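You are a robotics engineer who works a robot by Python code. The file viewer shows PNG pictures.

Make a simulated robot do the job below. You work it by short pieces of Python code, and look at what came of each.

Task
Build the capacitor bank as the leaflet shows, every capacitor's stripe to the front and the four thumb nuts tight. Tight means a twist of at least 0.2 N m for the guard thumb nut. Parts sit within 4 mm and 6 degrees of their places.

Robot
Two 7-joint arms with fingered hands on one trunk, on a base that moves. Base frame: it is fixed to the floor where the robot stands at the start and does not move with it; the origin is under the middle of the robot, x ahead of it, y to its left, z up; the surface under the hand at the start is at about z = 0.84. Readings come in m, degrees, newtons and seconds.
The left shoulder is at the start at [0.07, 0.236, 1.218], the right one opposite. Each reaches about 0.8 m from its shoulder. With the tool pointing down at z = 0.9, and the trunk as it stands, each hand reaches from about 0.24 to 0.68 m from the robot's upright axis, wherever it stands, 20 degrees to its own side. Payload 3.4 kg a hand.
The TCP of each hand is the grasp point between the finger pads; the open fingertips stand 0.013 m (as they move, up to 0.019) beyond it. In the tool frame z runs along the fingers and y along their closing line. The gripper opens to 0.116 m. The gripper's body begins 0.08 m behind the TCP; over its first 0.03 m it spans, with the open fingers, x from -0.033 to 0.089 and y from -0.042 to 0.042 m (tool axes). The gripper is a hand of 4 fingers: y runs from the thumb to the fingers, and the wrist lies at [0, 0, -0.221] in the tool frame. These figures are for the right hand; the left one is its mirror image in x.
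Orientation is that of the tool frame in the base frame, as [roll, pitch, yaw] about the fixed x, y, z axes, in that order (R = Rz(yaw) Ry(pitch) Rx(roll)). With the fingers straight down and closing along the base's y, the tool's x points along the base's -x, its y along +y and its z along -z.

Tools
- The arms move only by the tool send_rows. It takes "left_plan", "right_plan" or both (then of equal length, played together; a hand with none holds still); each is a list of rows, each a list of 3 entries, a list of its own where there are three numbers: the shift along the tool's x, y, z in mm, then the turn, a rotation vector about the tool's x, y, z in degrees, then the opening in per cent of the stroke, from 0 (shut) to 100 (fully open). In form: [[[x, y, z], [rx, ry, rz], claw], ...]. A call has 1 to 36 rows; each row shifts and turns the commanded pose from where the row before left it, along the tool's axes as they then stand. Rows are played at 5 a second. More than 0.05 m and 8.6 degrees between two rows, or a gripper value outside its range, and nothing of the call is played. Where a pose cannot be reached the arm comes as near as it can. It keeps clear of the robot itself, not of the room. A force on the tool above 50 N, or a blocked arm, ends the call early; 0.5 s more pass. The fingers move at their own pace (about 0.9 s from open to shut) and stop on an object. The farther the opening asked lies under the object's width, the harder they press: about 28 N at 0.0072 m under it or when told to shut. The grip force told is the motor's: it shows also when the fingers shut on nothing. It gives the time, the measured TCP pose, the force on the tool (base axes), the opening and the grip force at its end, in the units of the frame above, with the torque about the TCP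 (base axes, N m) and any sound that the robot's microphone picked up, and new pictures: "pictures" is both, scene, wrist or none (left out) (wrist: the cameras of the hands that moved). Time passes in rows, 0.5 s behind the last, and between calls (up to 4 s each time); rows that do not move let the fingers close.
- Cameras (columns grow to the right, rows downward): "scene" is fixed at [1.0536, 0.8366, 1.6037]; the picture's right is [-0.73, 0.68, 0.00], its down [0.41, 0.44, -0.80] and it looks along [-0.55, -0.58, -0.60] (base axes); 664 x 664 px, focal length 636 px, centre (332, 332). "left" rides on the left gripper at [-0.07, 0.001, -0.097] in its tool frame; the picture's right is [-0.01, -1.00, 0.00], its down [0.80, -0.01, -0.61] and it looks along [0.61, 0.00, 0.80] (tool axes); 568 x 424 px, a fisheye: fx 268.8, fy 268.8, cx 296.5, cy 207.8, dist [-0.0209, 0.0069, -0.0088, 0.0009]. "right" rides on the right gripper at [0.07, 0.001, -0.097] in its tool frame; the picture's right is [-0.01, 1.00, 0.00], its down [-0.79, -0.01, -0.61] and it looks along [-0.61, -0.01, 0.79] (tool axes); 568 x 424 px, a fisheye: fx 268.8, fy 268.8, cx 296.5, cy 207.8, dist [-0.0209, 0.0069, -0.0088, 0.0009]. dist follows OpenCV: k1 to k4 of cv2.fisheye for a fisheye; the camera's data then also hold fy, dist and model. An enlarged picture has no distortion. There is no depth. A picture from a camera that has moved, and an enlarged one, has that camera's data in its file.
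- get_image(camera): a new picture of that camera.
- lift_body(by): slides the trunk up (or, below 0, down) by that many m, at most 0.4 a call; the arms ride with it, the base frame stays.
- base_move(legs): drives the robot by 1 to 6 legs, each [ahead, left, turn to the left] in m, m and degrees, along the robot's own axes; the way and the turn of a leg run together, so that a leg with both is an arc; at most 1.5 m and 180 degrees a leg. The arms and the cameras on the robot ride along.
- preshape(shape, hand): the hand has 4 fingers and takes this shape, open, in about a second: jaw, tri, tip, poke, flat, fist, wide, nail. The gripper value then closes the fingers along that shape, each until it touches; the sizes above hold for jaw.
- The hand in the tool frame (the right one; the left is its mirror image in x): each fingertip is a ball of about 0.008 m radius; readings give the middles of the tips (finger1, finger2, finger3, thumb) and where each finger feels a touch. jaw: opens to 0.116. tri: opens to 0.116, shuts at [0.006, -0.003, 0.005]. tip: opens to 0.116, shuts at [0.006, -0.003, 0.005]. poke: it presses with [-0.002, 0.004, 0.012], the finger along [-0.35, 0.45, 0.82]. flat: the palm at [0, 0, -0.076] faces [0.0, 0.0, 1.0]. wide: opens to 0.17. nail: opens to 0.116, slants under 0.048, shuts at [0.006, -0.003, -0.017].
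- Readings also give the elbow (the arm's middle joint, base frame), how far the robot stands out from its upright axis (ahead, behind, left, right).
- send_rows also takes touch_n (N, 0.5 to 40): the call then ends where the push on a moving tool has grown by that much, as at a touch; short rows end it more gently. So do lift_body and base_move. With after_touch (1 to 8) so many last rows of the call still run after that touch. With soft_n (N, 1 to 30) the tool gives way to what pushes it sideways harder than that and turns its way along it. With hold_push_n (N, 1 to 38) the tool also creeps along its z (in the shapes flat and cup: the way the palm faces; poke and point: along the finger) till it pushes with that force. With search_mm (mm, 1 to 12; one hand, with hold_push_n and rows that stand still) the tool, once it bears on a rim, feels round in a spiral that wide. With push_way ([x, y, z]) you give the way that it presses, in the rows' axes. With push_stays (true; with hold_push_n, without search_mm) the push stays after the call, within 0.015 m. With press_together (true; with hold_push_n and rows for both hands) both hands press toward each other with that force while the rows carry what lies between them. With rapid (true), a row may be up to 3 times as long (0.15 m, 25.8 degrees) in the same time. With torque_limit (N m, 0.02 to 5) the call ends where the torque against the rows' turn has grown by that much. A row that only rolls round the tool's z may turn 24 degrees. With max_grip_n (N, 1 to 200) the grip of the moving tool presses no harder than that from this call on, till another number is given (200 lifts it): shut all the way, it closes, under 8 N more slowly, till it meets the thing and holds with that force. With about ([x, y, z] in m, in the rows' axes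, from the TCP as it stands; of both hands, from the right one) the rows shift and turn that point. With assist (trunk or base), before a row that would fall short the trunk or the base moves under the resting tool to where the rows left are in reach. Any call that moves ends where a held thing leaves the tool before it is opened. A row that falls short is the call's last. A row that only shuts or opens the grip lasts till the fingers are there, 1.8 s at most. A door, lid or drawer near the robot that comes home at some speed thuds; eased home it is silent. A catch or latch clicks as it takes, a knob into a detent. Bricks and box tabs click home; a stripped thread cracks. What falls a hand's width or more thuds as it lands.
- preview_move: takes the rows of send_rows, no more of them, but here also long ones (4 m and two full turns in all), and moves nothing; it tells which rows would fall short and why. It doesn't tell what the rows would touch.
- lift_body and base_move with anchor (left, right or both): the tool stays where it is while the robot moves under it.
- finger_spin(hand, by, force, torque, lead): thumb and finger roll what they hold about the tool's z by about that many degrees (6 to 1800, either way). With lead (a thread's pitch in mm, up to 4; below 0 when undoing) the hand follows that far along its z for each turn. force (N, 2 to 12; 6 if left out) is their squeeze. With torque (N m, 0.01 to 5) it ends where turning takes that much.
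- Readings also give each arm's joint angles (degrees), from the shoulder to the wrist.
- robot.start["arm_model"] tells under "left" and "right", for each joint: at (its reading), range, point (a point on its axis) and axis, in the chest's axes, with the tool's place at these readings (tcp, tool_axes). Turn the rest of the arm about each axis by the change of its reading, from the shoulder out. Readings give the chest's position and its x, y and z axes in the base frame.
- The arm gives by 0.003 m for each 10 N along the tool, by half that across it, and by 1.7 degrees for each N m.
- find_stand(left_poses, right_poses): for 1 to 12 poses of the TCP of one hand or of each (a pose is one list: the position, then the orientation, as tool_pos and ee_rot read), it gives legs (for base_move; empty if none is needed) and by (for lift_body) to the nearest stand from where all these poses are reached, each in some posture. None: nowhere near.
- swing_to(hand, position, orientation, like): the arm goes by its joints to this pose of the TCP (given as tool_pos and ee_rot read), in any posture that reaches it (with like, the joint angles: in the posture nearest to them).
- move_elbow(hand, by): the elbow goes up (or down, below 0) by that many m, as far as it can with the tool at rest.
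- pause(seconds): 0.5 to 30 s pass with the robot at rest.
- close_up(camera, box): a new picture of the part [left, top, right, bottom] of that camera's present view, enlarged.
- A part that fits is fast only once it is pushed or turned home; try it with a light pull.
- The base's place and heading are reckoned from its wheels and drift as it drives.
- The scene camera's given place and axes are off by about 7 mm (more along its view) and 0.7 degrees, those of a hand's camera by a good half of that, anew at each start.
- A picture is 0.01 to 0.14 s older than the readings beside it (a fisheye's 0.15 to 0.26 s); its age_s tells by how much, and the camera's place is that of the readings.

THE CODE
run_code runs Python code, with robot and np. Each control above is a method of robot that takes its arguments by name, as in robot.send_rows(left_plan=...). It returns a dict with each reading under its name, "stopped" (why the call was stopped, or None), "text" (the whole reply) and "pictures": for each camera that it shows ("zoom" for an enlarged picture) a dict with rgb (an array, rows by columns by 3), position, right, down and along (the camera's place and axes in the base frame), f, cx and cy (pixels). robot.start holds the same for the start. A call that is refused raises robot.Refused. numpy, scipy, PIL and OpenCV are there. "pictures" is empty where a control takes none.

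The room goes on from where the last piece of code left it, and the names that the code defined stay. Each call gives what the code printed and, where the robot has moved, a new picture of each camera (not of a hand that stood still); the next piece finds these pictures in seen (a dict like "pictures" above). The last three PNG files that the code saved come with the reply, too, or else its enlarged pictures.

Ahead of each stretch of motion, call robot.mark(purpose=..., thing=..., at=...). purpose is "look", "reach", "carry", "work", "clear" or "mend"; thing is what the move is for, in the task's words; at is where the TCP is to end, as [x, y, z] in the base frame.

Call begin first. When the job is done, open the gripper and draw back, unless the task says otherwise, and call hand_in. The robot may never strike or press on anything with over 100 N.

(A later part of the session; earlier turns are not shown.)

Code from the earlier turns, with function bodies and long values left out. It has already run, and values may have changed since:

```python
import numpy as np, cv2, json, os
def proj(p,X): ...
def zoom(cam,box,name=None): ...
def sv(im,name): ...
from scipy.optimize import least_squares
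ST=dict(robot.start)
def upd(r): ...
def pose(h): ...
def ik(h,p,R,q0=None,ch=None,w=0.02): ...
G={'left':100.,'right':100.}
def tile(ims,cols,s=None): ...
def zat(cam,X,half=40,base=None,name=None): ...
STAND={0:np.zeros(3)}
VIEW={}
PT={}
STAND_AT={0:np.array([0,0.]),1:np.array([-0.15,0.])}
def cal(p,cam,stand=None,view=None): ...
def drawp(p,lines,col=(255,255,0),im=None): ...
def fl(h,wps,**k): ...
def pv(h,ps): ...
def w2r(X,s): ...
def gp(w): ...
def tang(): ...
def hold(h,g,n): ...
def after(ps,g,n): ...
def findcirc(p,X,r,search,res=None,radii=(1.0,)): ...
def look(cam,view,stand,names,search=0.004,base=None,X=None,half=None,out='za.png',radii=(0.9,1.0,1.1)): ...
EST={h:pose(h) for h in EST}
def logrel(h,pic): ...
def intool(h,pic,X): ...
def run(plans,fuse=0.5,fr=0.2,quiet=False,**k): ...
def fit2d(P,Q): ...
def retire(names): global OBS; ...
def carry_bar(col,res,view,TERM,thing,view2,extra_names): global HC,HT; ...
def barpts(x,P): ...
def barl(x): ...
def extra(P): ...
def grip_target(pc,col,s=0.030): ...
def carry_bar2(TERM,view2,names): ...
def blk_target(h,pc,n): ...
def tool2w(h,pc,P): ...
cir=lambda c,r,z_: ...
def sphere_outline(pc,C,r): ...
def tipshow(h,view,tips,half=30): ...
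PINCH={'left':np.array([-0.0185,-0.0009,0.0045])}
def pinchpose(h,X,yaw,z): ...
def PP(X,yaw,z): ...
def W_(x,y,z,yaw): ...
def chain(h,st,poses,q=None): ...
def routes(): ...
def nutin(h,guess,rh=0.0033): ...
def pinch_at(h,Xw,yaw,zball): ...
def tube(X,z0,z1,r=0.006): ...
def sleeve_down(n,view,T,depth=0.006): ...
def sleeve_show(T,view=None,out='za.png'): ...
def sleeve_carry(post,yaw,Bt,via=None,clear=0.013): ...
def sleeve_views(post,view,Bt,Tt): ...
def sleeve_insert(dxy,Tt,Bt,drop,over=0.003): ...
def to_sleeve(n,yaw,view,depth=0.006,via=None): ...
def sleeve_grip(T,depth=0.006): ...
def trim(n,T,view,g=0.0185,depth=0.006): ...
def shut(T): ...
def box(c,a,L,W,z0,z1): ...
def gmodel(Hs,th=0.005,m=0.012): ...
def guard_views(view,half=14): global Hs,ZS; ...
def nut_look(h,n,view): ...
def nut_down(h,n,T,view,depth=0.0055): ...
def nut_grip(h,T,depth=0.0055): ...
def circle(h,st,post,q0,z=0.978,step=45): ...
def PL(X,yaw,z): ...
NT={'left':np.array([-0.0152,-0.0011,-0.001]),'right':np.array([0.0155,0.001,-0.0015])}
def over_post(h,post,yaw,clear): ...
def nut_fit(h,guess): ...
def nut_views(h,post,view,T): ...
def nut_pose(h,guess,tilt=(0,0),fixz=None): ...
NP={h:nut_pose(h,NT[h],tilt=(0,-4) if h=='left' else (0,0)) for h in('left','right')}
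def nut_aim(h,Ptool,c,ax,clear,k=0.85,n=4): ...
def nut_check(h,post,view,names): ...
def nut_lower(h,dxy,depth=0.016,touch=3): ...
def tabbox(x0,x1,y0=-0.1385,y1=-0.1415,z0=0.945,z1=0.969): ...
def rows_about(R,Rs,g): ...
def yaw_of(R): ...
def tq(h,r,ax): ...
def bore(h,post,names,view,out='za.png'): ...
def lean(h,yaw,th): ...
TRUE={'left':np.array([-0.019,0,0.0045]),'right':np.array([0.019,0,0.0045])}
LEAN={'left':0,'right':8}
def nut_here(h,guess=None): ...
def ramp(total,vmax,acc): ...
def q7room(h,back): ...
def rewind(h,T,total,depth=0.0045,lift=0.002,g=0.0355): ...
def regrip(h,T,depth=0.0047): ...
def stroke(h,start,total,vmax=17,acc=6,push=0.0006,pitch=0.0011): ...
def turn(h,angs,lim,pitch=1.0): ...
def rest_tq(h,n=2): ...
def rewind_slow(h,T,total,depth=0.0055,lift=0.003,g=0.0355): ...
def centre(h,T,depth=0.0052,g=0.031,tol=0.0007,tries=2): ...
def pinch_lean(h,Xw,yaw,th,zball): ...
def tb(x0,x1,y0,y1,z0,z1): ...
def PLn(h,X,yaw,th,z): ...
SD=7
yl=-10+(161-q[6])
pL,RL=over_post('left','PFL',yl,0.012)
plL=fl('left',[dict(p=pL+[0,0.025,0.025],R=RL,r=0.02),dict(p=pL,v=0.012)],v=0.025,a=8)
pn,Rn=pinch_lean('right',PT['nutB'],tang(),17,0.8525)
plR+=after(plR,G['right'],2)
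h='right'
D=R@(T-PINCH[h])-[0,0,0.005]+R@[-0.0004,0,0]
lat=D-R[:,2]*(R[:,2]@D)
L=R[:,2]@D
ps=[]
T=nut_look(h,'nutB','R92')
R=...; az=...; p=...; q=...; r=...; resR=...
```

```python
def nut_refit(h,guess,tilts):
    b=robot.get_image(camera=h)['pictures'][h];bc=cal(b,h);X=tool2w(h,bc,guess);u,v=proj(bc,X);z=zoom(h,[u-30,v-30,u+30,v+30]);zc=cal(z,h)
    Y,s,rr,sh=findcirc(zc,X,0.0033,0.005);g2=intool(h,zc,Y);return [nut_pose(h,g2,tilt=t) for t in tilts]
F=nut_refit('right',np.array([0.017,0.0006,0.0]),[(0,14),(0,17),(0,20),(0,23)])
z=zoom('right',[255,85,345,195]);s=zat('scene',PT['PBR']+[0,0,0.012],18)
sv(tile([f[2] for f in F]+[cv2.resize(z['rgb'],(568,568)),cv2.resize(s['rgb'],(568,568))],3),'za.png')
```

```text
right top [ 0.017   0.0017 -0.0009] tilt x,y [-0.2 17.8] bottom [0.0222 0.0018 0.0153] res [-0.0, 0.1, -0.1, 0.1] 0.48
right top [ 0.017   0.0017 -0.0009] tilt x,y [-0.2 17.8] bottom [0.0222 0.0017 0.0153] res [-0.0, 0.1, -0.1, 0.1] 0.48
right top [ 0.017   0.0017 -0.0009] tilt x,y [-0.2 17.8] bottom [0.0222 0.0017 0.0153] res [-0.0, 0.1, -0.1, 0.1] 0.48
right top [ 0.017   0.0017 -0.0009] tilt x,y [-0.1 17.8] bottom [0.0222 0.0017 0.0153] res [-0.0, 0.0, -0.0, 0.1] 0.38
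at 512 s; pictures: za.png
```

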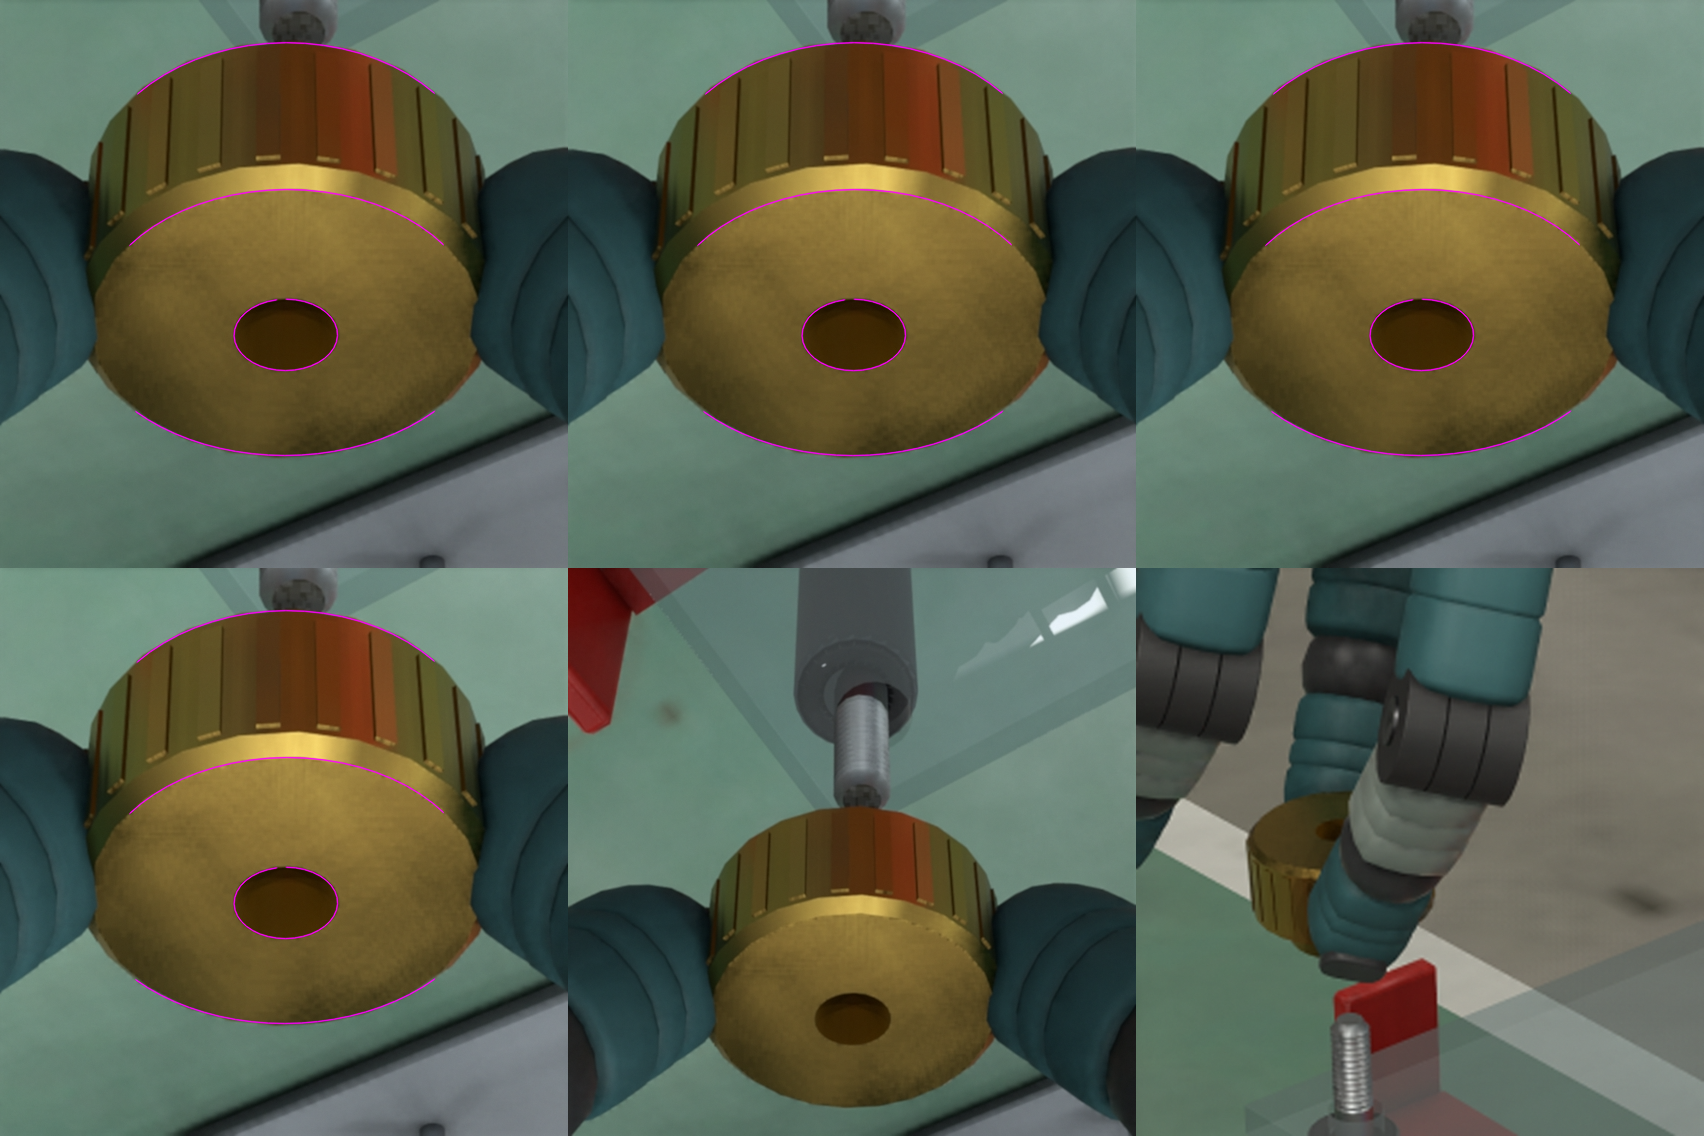

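```python
NP['right']=F[0]
def nut_check(h,post,view,names,thr=0.3):
    b=robot.get_image(camera=h)['pictures'][h];logrel(h,b);VIEW.pop(view,None)
    res=look(h,view,SD,names,base=b,search=0.0035,radii=(1.0,),out='zb.png' if h=='left' else 'zc.png');good=[n for n in res if res[n][3]>thr]
    def f(x):
        VIEW[view]=x;return np.r_[np.concatenate([(proj(cal(res[n][0],h,SD,view),PT[n])-res[n][1])/2 for n in good]),x[:3]/[0.0015,0.0015,0.0008],x[3:]/0.002]
    VIEW[view]=least_squares(f,np.zeros(6),x_scale=1e-3,loss='soft_l1',f_scale=2).x;bc=cal(b,h,SD,view)
    NP[h]=nut_refit(h,NP[h][0],[(0,np.degrees(np.arcsin(NP[h][1][0])))])[0];c,ax,_=NP[h]
    P=PT[post];Y,Yw,Yb=[tool2w(h,bc,c+ax*d) for d in(0,0.012,0.017)]
    u,v=proj(bc,Y);z=zoom(h,[u-52,v-76,u+52,v+28]);zc=cal(z,h,SD,view);s=zat('scene',P+[0,0,0.008],18);sc=cal(s,'scene',0,'S')
    L=[cir(P,0.002,P[2]),cir(P,0.003,0.9635),cir(P,0.0068,0.9585),cir(P,0.0068,0.90)];M=[cir(Y,0.0135,Y[2]-0.001),cir(Yw,0.0135,Yw[2]),cir(Yb,0.008,Yb[2])]
    print(h,'post-nut world mm',((P-Yb)*1000).round(1),'axis',np.degrees((Yb-Y)[:2]/0.017).round(1),'view',(VIEW[view]*1000).round(1))
    return [drawp(cc,M,(255,0,255),drawp(cc,L)) for cc in (zc,sc)],P-Yb
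imL,dL=nut_check('left','PFL','L94',['FLr','BLr','FRw']);imR,dR=nut_check('right','PBR','R94',['BRr','PBR'])
sv(tile(imL+imR,2,664),'za.png')
```

```text
FLr off mm [0.5 1.5] score 1.19 r 2.0
BLr off mm [0.5 1.5] score 0.35 r 2.0
FRw off mm [0.9 1.1] score 0.52 r 2.0
left top [-0.0191  0.0002 -0.0005] tilt x,y [-0.3 -0.2] bottom [-0.0192  0.0003  0.0165] res [-0.6, -0.8, 0.1, 1.2] 0.77
left post-nut world mm [ -0.7   0.9 -11.8] axis [-0.1 -0.3] view [-0.5 -1.4 -0.   0.2 -0.1 -0.9]
BRr off mm [0.5 2. ] score 1.18 r 2.0
PBR off mm [-1.   1.6] score 0.4 r 2.0
right top [ 0.017   0.0017 -0.0009] tilt x,y [-0.2 17.8] bottom [0.0222 0.0018 0.0153] res [-0.0, 0.1, -0.1, 0.1] 0.4
right post-nut world mm [  0.8  -0.1 -15.8] axis [-0.9  0.7] view [-0.  -1.2  1.  -1.6  0.2  2.8]
at 512 s; pictures: zb.png, zc.png, za.png
```

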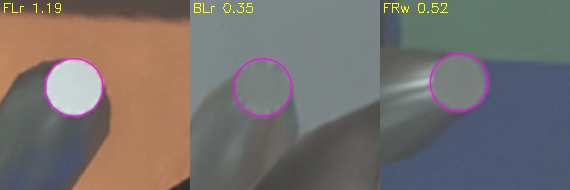

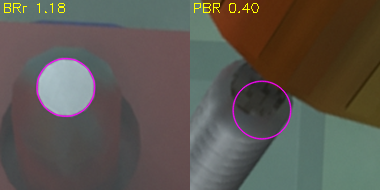

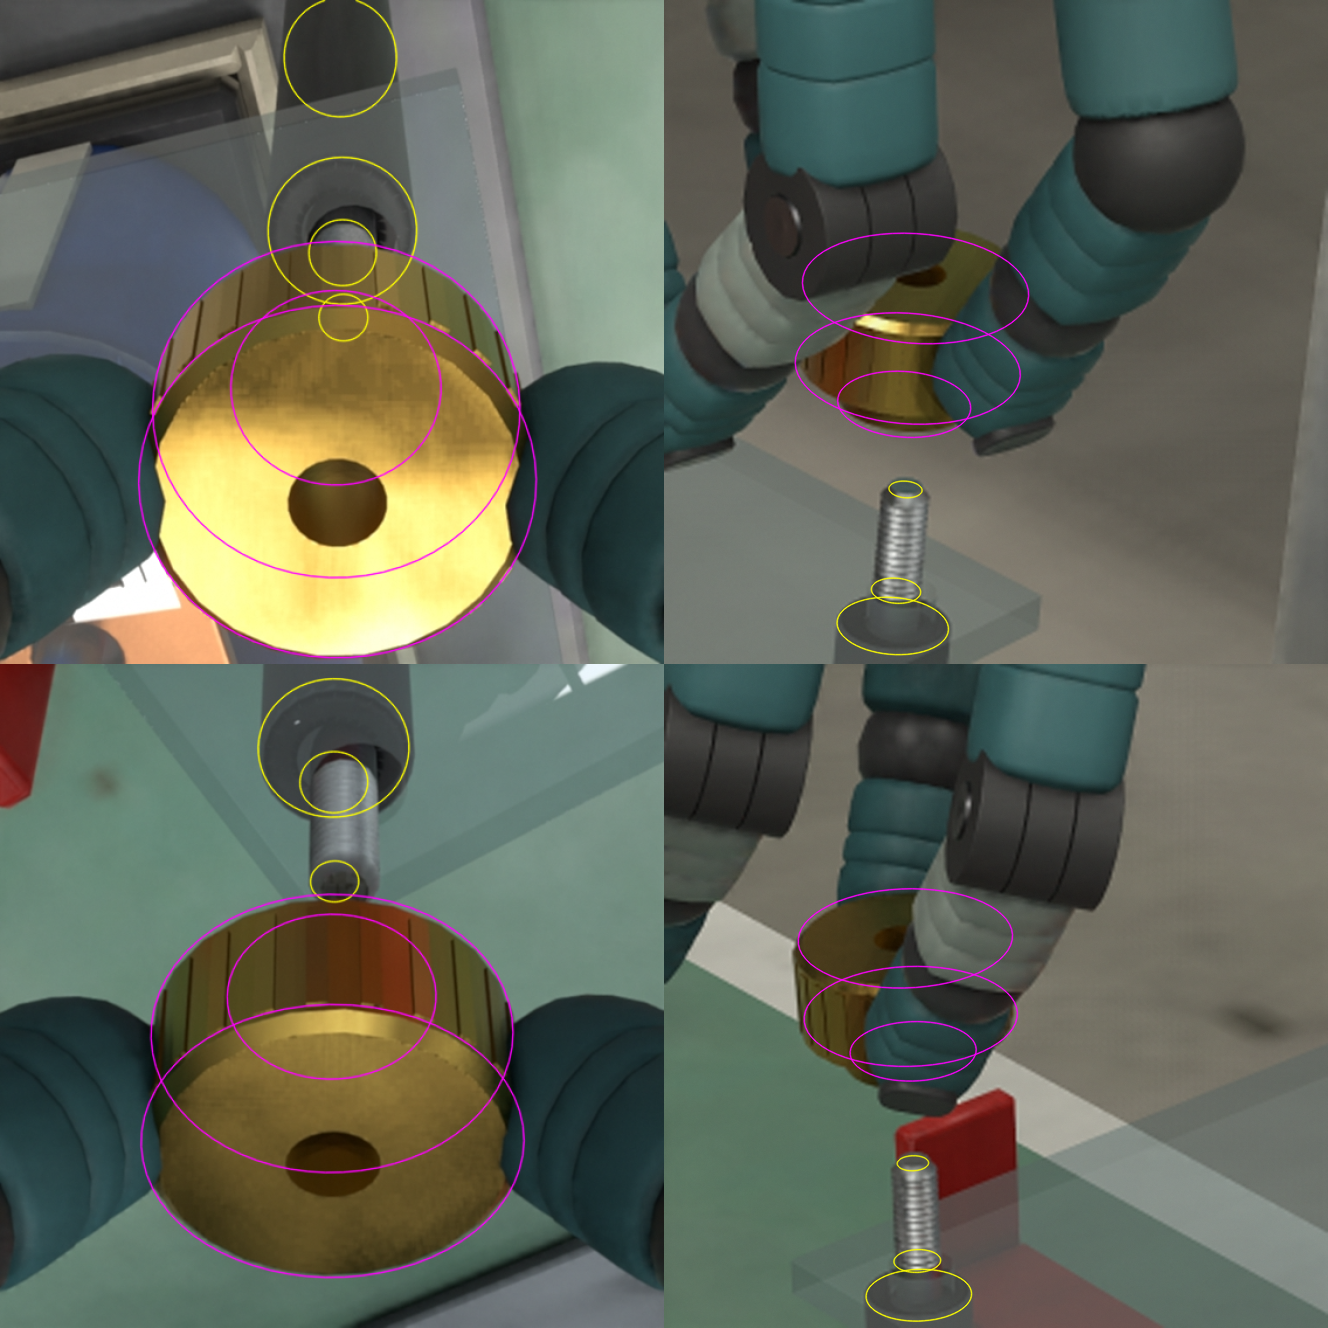

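```python
import inspect
pl={}
for h,d in (('left',np.array([-0.0007,0.0009,-0.0088])),('right',np.array([0.0007,0.0011,-0.0117]))):
    p,R=EST[h];ps=[(p+d*[min(1,i/2),min(1,i/2),i/4],R,0.0) for i in range(1,5)];pl[h]=ps+after(ps,0.0,2)
robot.mark(purpose='carry',thing='thumb nuts',at=[float(x) for x in pl['left'][-1][0]])
r=run(pl,touch_n=3)
iL,eL=nut_check('left','PFL','L95',['FLr','BLr','FRw'])
iR,eR=nut_check('right','PBR','R95',['BRr','PBR'])
print(NP['left'][:2],NP['right'][:2])
sv(tile(iL+iR,2,560),'za.png')
```

```text
left err mm [ 0.8 -0.2  1.2] deg [-0.05 -0.15 -0.04]
right err mm [ 1.6  1.1 -0.2] deg [-0.06  0.04 -0.02]
t 513.7 stopped: None
left [0.2132, 0.1692, 0.9985] [-180.0, -0.2, -16.9] F [-0.5, -0.5, -1.2] T [-0.03, -0.03, -0.02] w 0.0138 gf 10.5 q [86.3, 33.7, -83.4, 126.6, -90.1, 95.4, 161.9] elb [0.1736, 0.4719, 1.1905]
right [0.3364, -0.072, 1.0002] [-179.9, 16.5, 144.9] F [-0.5, -0.5, -0.3] T [-0.02, -0.03, 0.02] w 0.013 gf 10.0 q [103.6, 49.8, -102.3, 122.7, -99.2, 89.9, -158.5] elb [0.1809, -0.3216, 1.242]
['left_mean force: [-0.04, 0.01, -0.21]', 'left_touch: [[-0.019, 0.0139, 0.005], -, -, [-0.0181, -0.0121, 0.0047]]', 'right_mean force: [0.31, 0.06, -0.49]', 'right_touch: [[0.0177, 0.0136, 0.0047], -, -, [0.0193, -0.0125, 0.0036]]', "left joints allow a turn about the tool's z of: [330.0, -10.0]", "right joints allow a turn about the tool's z of: [330.0, -10.0]"]
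FLr off mm [-0.8  2.3] score 1.1 r 2.0
BLr off mm [-1.   2.3] score 0.34 r 2.0
FRw off mm [-0.5  2.6] score 0.45 r 2.0
left top [-0.0192  0.0002 -0.0005] tilt x,y [-0.3 -0.3] bottom [-0.0192  0.0003  0.0165] res [-0.7, -0.9, 0.2, 1.1] 0.82
left post-nut world mm [-0.7 -0.  -2.7] axis [-0.1 -0.2] view [ 0.4 -2.   0.3 -0.3 -0.4 -0.5]
BRr off mm [0.3 1.7] score 1.08 r 2.0
PBR off mm [0.9 1.8] score 0.34 r 2.0
right top [ 0.017   0.0017 -0.0009] tilt x,y [-0.1 17.8] bottom [0.0222 0.0017 0.0153] res [0.0, -0.0, -0.0, 0.2] 0.46
right post-nut world mm [-0.3 -0.6 -1.5] axis [-1.1  0.7] view [-0.5 -1.8 -0.3  0.7 -0.2 -2.3]
(array([-0.0192,  0.0002, -0.0005]), array([-0.0053,  0.0051,  1.    ])) (array([ 0.017 ,  0.0017, -0.0009]), array([0.3059, 0.0016, 0.9521]))
at 514 s; pictures: scene, right, left, zb.png, zc.png, za.png
```

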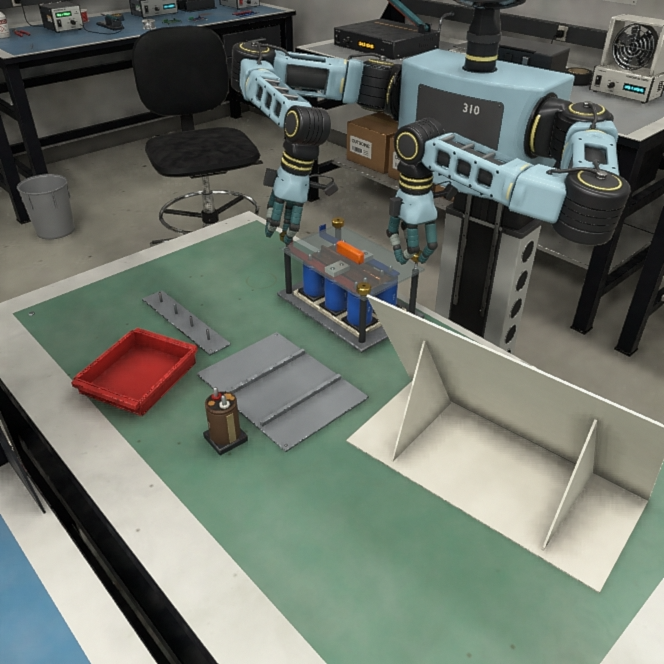

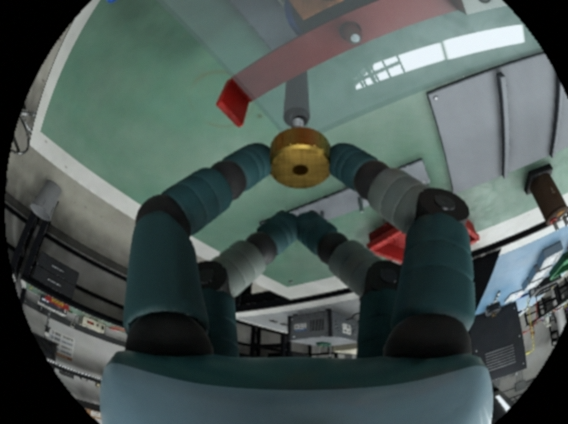

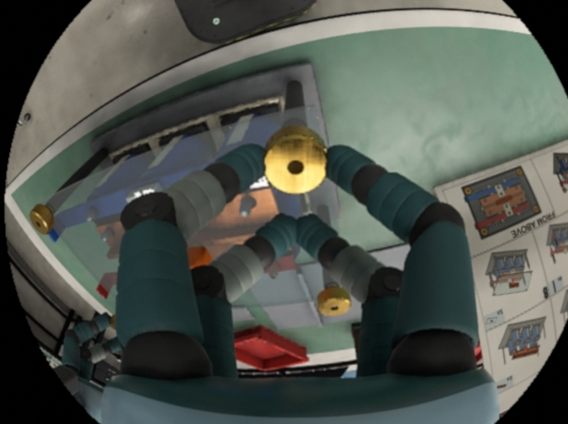

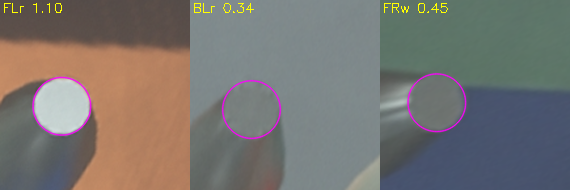

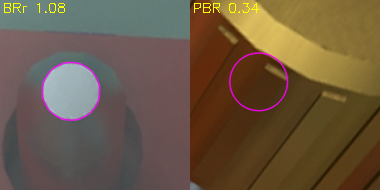

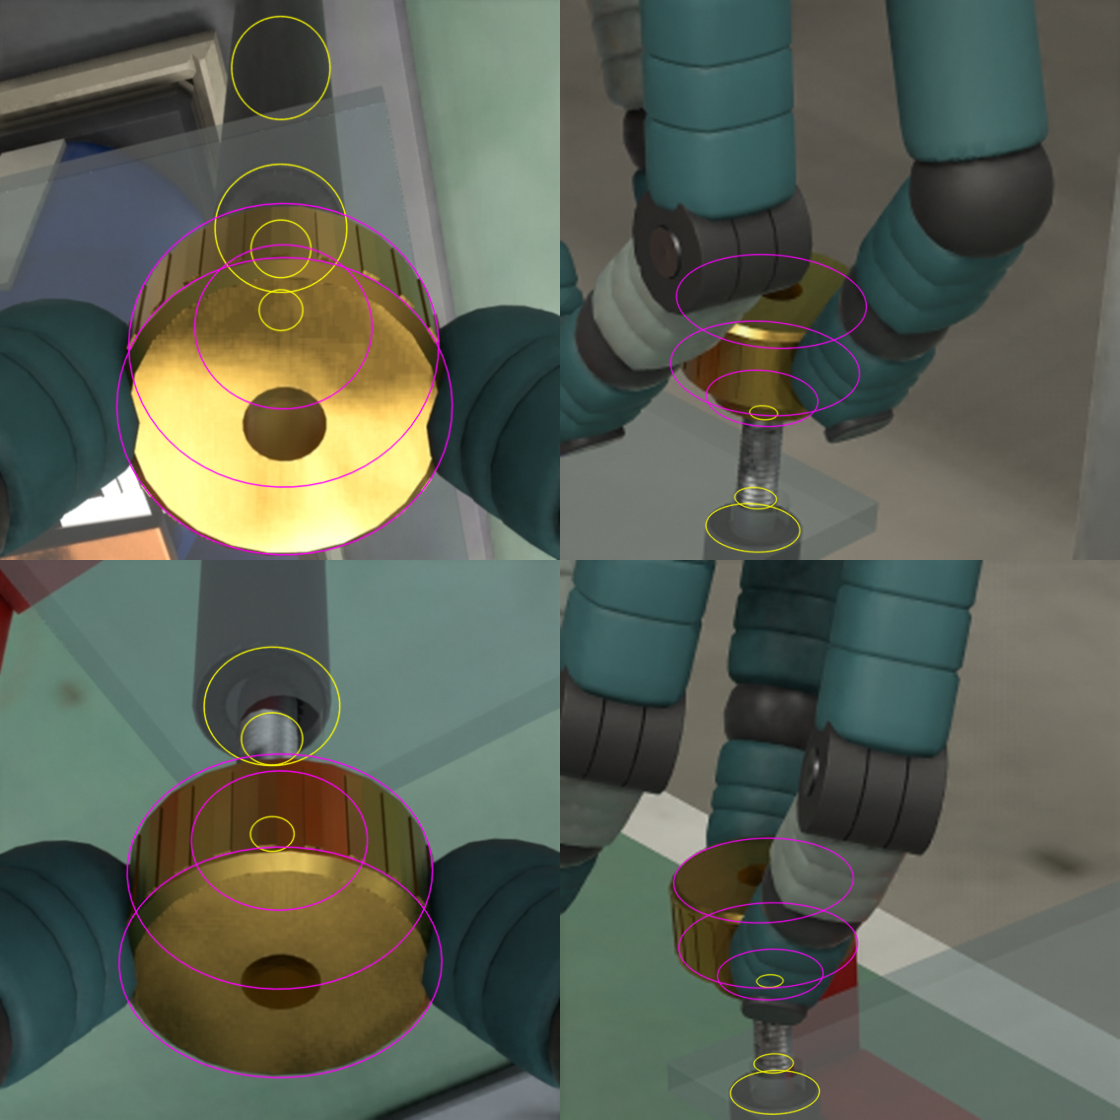

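```python
pl={};z0={h:pose(h)[0][2] for h in('left','right')}
for h,dxy,lag in (('left',[-0.0006,0.0],0.0),('right',[-0.00055,-0.0004],0.001)):
    p,R=EST[h];d=np.r_[dxy,0]
    zs=[0,0.0005]+list(np.arange(0.0015,0.018,0.001))
    pl[h]=[(p+d-[0,0,max(0,z-lag)],R,0.0) for z in zs]
robot.mark(purpose='carry',thing='thumb nuts',at=[float(x) for x in EST['left'][0]-[0,0,0.014]])
r=run(pl,touch_n=3)
for h in z0: print(h,'went down mm',round((z0[h]-pose(h)[0][2])*1000,1))
r=upd(robot.pause(seconds=0.5));print(r['left_mean force'],r['right_mean force'])
iL,eL=nut_check('left','PFL','L96',['FLr','BLr','FRw'])
iR,eR=nut_check('right','PBR','R96',['BRr'])
sv(tile(iL+iR,2,560),'za.png')
```

```text
left err mm [ 0.9 -1.3  0. ] deg [-0.04 -0.12 -0.03]
right err mm [0.1 0.2 0. ] deg [-0.05  0.04 -0.02]
t 517.8 stopped: stopped in row 18 (right hand): the force on the tool changed by as much as was asked; the commanded pose now lies on the row's line, as far along as the tool got
left [0.2131, 0.168, 0.9835] [-180.0, -0.2, -16.9] F [2.1, 0.2, -2.2] T [-0.01, -0.04, -0.02] w 0.0127 gf 9.5 q [84.9, 33.6, -85.0, 126.7, -92.5, 94.3, 162.1] elb [0.1761, 0.4726, 1.1867]
right [0.3352, -0.0728, 0.9877] [-179.9, 16.5, 144.9] F [0.8, 1.3, -0.3] T [-0.01, 0.01, 0.0] w 0.0116 gf 10.2 q [102.1, 49.9, -103.2, 123.0, -101.0, 88.8, -157.9] elb [0.1764, -0.3216, 1.2381]
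['left_touch: [[-0.0191, 0.0138, 0.0053], -, -, [-0.018, -0.0125, 0.0038]]', 'right_touch: [[0.0174, 0.0123, 0.0032], -, -, [0.0194, -0.013, 0.0042]]', "left joints allow a turn about the tool's z of: [330.0, -10.0]", "right joints allow a turn about the tool's z of: [330.0, -10.0]"]
left went down mm 15.0
right went down mm 12.5
[1.28, -1.14, -1.81] [0.78, 1.33, 0.57]
FLr off mm [0.1 1.3] score 0.99 r 2.0
BLr off mm [0.1 1.2] score 0.32 r 2.0
FRw off mm [0.4 1.4] score 0.36 r 2.0
left top [-0.0187  0.0001 -0.0002] tilt x,y [-0.4 -0.5] bottom [-0.0189  0.0002  0.0168] res [-0.7, -0.4, 0.4, 1.3] 0.9
left post-nut world mm [-0.3  0.1 11.8] axis [-0.2 -0.3] view [-0.4 -1.1  0.2 -0.1  0.  -0.3]
BRr off mm [-0.7  3.1] score 1.21 r 2.0
right top [ 0.0174  0.0012 -0.0014] tilt x,y [-0.3 15.9] bottom [0.0221 0.0013 0.0149] res [-0.1, -0.1, -0.1, 0.2] 0.5
right post-nut world mm [-0.  -0.1 11.7] axis [ 0.5 -0.3] view [ 0.6 -3.   0.1 -0.4 -0.1 -0.2]
at 518 s; pictures: scene, right, left, zb.png, zc.png, za.png
```

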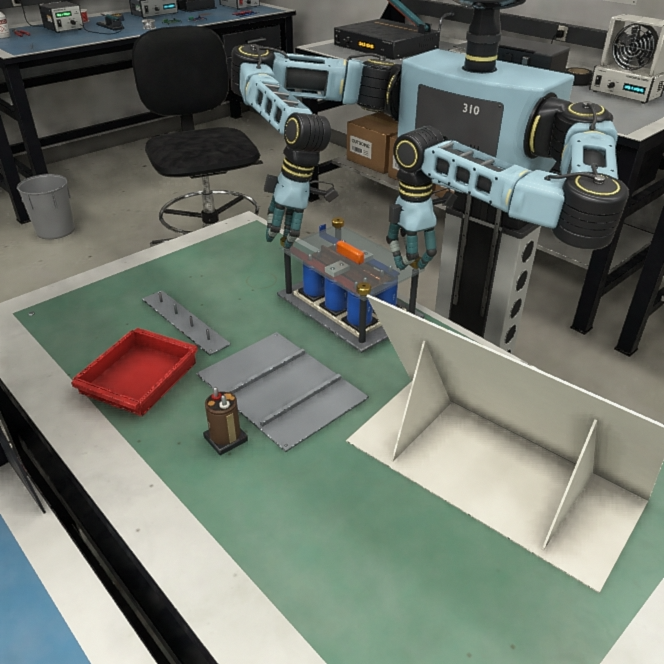

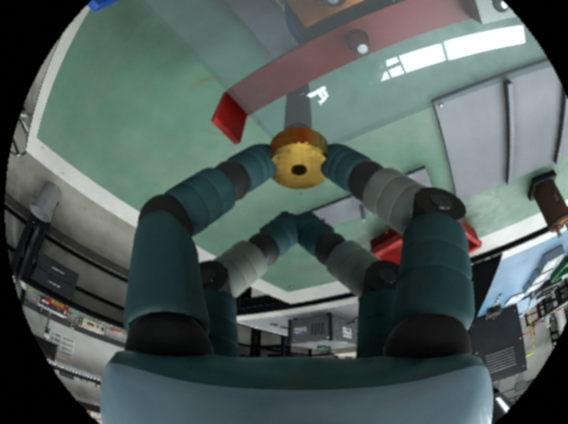

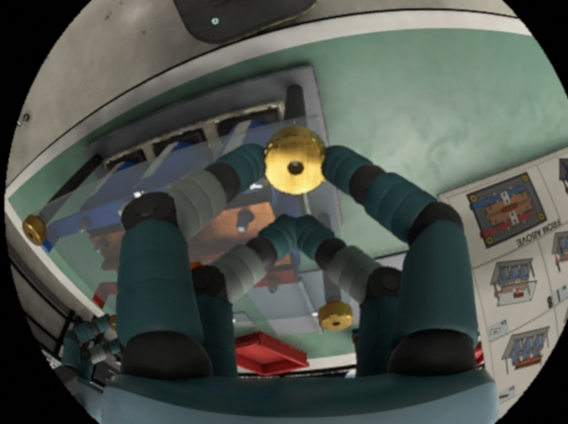

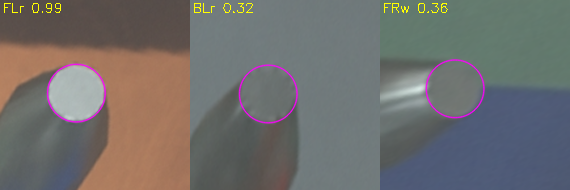

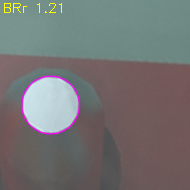

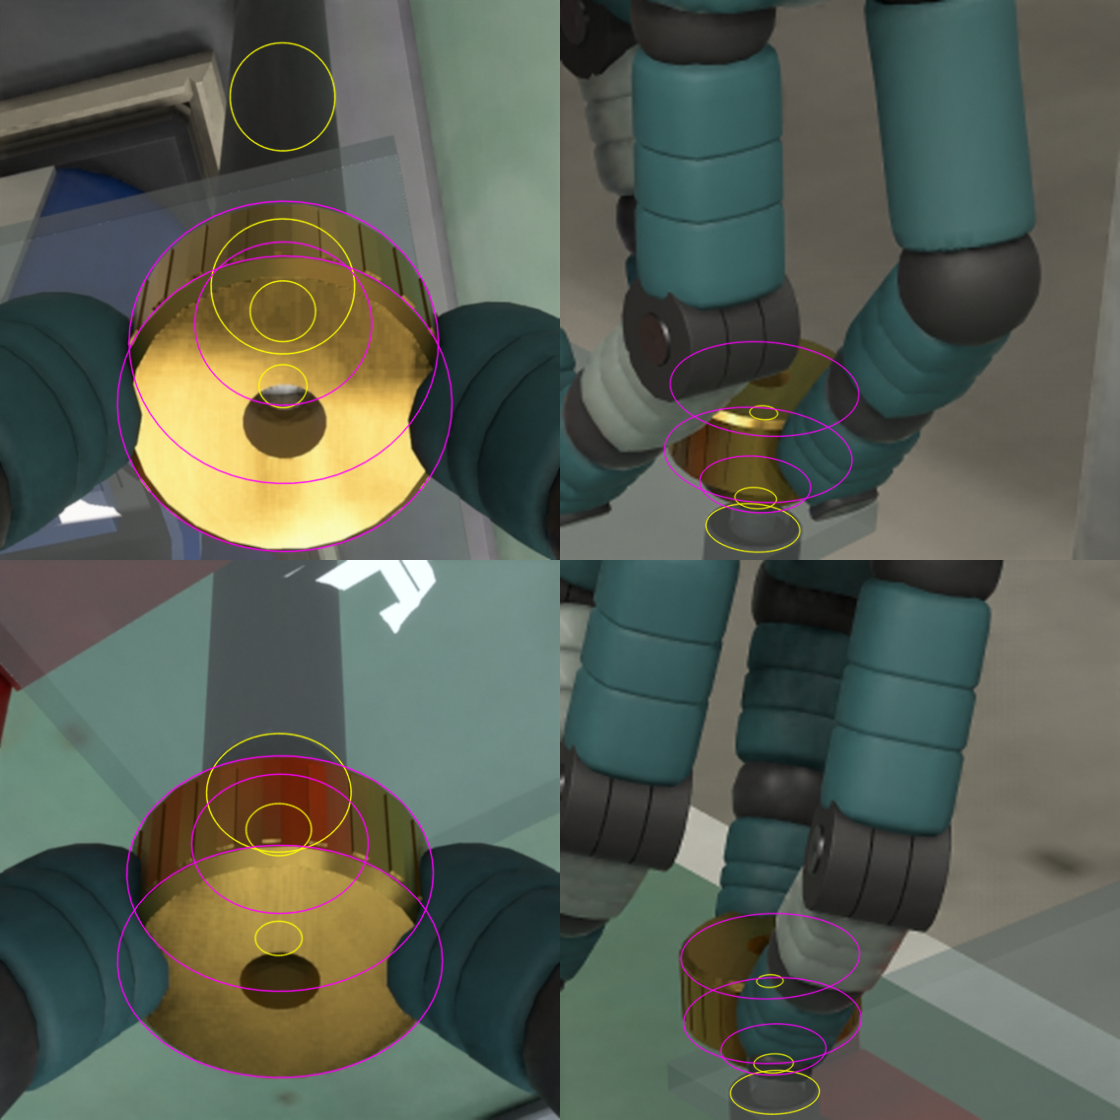

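```python
def stroke2(h,start,total,th0,th1,vmax=14,acc=5,push=0.0015,pitch=0.001,over=70):
    p,R,_=start;C=p+R@TRUE[h];y0=yaw_of(R);ps=[]
    for a in ramp(total,vmax,acc):
        Ri=lean(h,y0-a,th0+(th1-th0)*min(1,a/over));ps.append((C-[0,0,push*min(1,a/15)+pitch*a/360]-Ri@TRUE[h],Ri,0.0))
    return ps
print(yaw_of(EST['left'][1]),yaw_of(EST['right'][1]),q7room('left',False),q7room('right',False))
pl={'left':stroke2('left',EST['left']+(0,),q7room('left',False)-2,0,0),'right':stroke2('right',EST['right']+(0,),q7room('right',False)-3,16.5,8,push=0.001)}
print([len(v) for v in pl.values()])
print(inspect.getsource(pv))
print(pv(pl))
```

```text
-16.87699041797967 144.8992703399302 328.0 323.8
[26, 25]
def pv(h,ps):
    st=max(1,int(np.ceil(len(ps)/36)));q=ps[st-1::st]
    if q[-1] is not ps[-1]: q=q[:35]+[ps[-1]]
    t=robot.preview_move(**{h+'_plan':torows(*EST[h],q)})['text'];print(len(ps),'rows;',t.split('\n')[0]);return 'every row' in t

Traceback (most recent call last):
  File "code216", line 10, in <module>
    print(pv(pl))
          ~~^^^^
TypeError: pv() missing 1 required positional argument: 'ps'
at 518 s; pictures: none, as the robot has not moved
```

```python
ok=[pv(h,pl[h]) for h in pl]
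if all(ok):
    LEAN['right']=8;y00={h:yaw_of(pose(h)[1]) for h in pl}
    robot.mark(purpose='work',thing='thumb nuts',at=[float(x) for x in pl['left'][-1][0]])
    r=run({h:ps+after(ps,0.0,2) for h,ps in pl.items()},rapid=True,torque_limit=0.13)
    CUM={h:(y00[h]-yaw_of(pose(h)[1]))%360 for h in pl};print(CUM)
    TT={h:nut_here(h,PINCH[h]-[0,0,0.005]) for h in pl};print(TT)
    sv(tile([NP[h][2] for h in pl],2,500),'za.png')
```

```text
26 rows; every row is in reach
25 rows; every row is in reach
left err mm [-0.4  0.   0.2] deg [ 0.07  0.44 -0.12]
right err mm [ 1.2 -0.3 -0.6] deg [-0.11  0.09  0.09]
t 524.2 stopped: None
left [0.2122, 0.1798, 0.9813] [-179.8, 0.4, 17.0] F [2.3, -0.9, -1.5] T [-0.01, -0.04, 0.07] w 0.0127 gf 10.2 q [86.1, 36.3, -86.7, 127.6, -91.7, 92.7, -165.6] elb [0.1665, 0.4811, 1.1903]
right [0.3406, -0.0621, 0.9826] [-179.9, 7.9, -175.8] F [0.5, -3.0, 4.0] T [-0.01, 0.04, 0.06] w 0.0122 gf 10.3 q [103.2, 53.2, -104.9, 119.0, -92.4, 79.1, 155.4] elb [0.1674, -0.3337, 1.239]
['left_mean force: [2.32, -1.52, -1.7]', 'left_touch: [[-0.0187, 0.0136, 0.0051], -, -, [-0.0183, -0.0126, 0.004]]', 'right_mean force: [0.92, -1.14, 4.17]', 'right_touch: [[0.0187, 0.0132, 0.0046], -, -, [0.0185, -0.0127, 0.0037]]', "left joints allow a turn about the tool's z of: [0.0, -330.0]", "right joints allow a turn about the tool's z of: [10.0, -320.0]"]
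{'left': np.float64(326.1), 'right': np.float64(320.70000000000005)}
left top [-0.0191  0.0007 -0.0003] tilt x,y [-0.1  0.2] bottom [-0.019   0.0007  0.0167] res [-0.8, -0.7, 0.1, 1.3] 0.76
right top [ 0.018   0.0005 -0.0024] tilt x,y [0.1 7.3] bottom [0.0202 0.0005 0.0145] res [-0.3, -0.6, 0.1, 1.0] 0.7
{'left': array([-0.0196,  0.0016, -0.0003]), 'right': array([ 0.0182,  0.0001, -0.0024])}
at 524 s; pictures: scene, right, left, za.png
```

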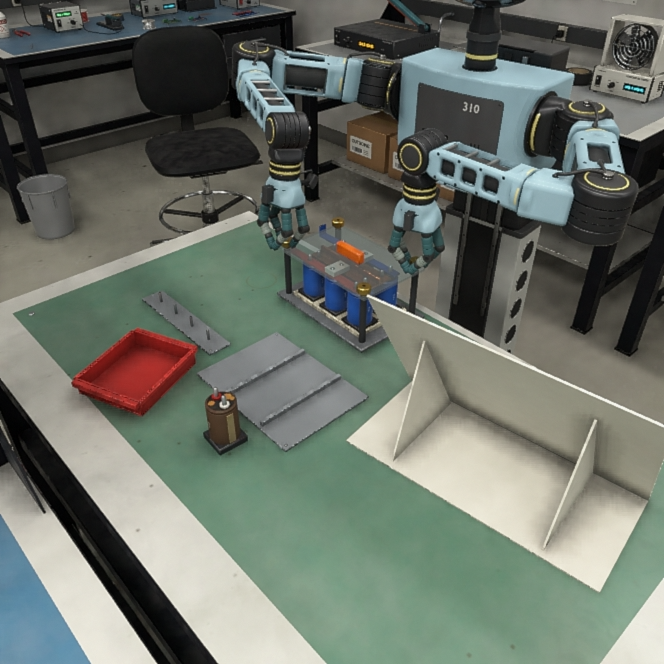

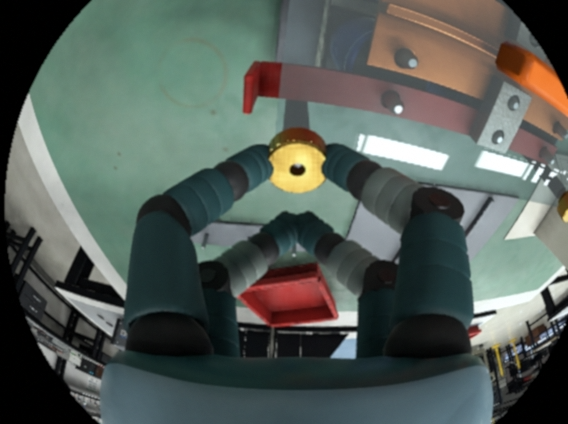

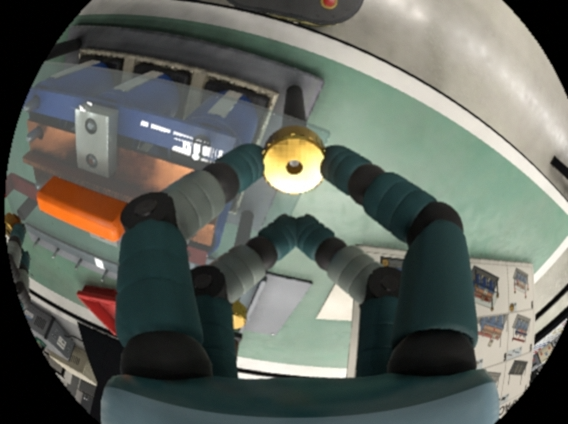

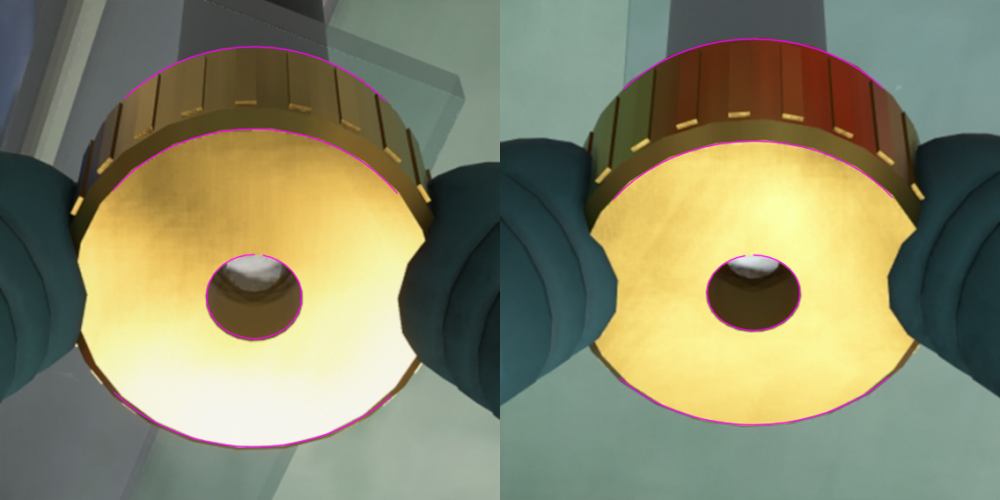

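```python
bore('left','PFL',None,None,out='zb.png');bore('right','PBR',None,None,out='zc.png')
print(rest_tq('left'),rest_tq('right'))
```

```text
left top [-0.019   0.0007 -0.0003] tilt x,y [-0.1  0.2] bottom [-0.019   0.0007  0.0167] res [-0.8, -0.7, 0.1, 1.2] 0.77
right top [ 0.0181  0.0005 -0.0024] tilt x,y [0.1 7.3] bottom [0.0202 0.0005 0.0144] res [-0.3, -0.6, 0.1, 1.0] 0.73
left torque at rest [0.039, 0.053] 0.046
right torque at rest [0.003, 0.055] 0.029
0.046 0.029
at 526 s; pictures: scene, zb.png, zc.png
```

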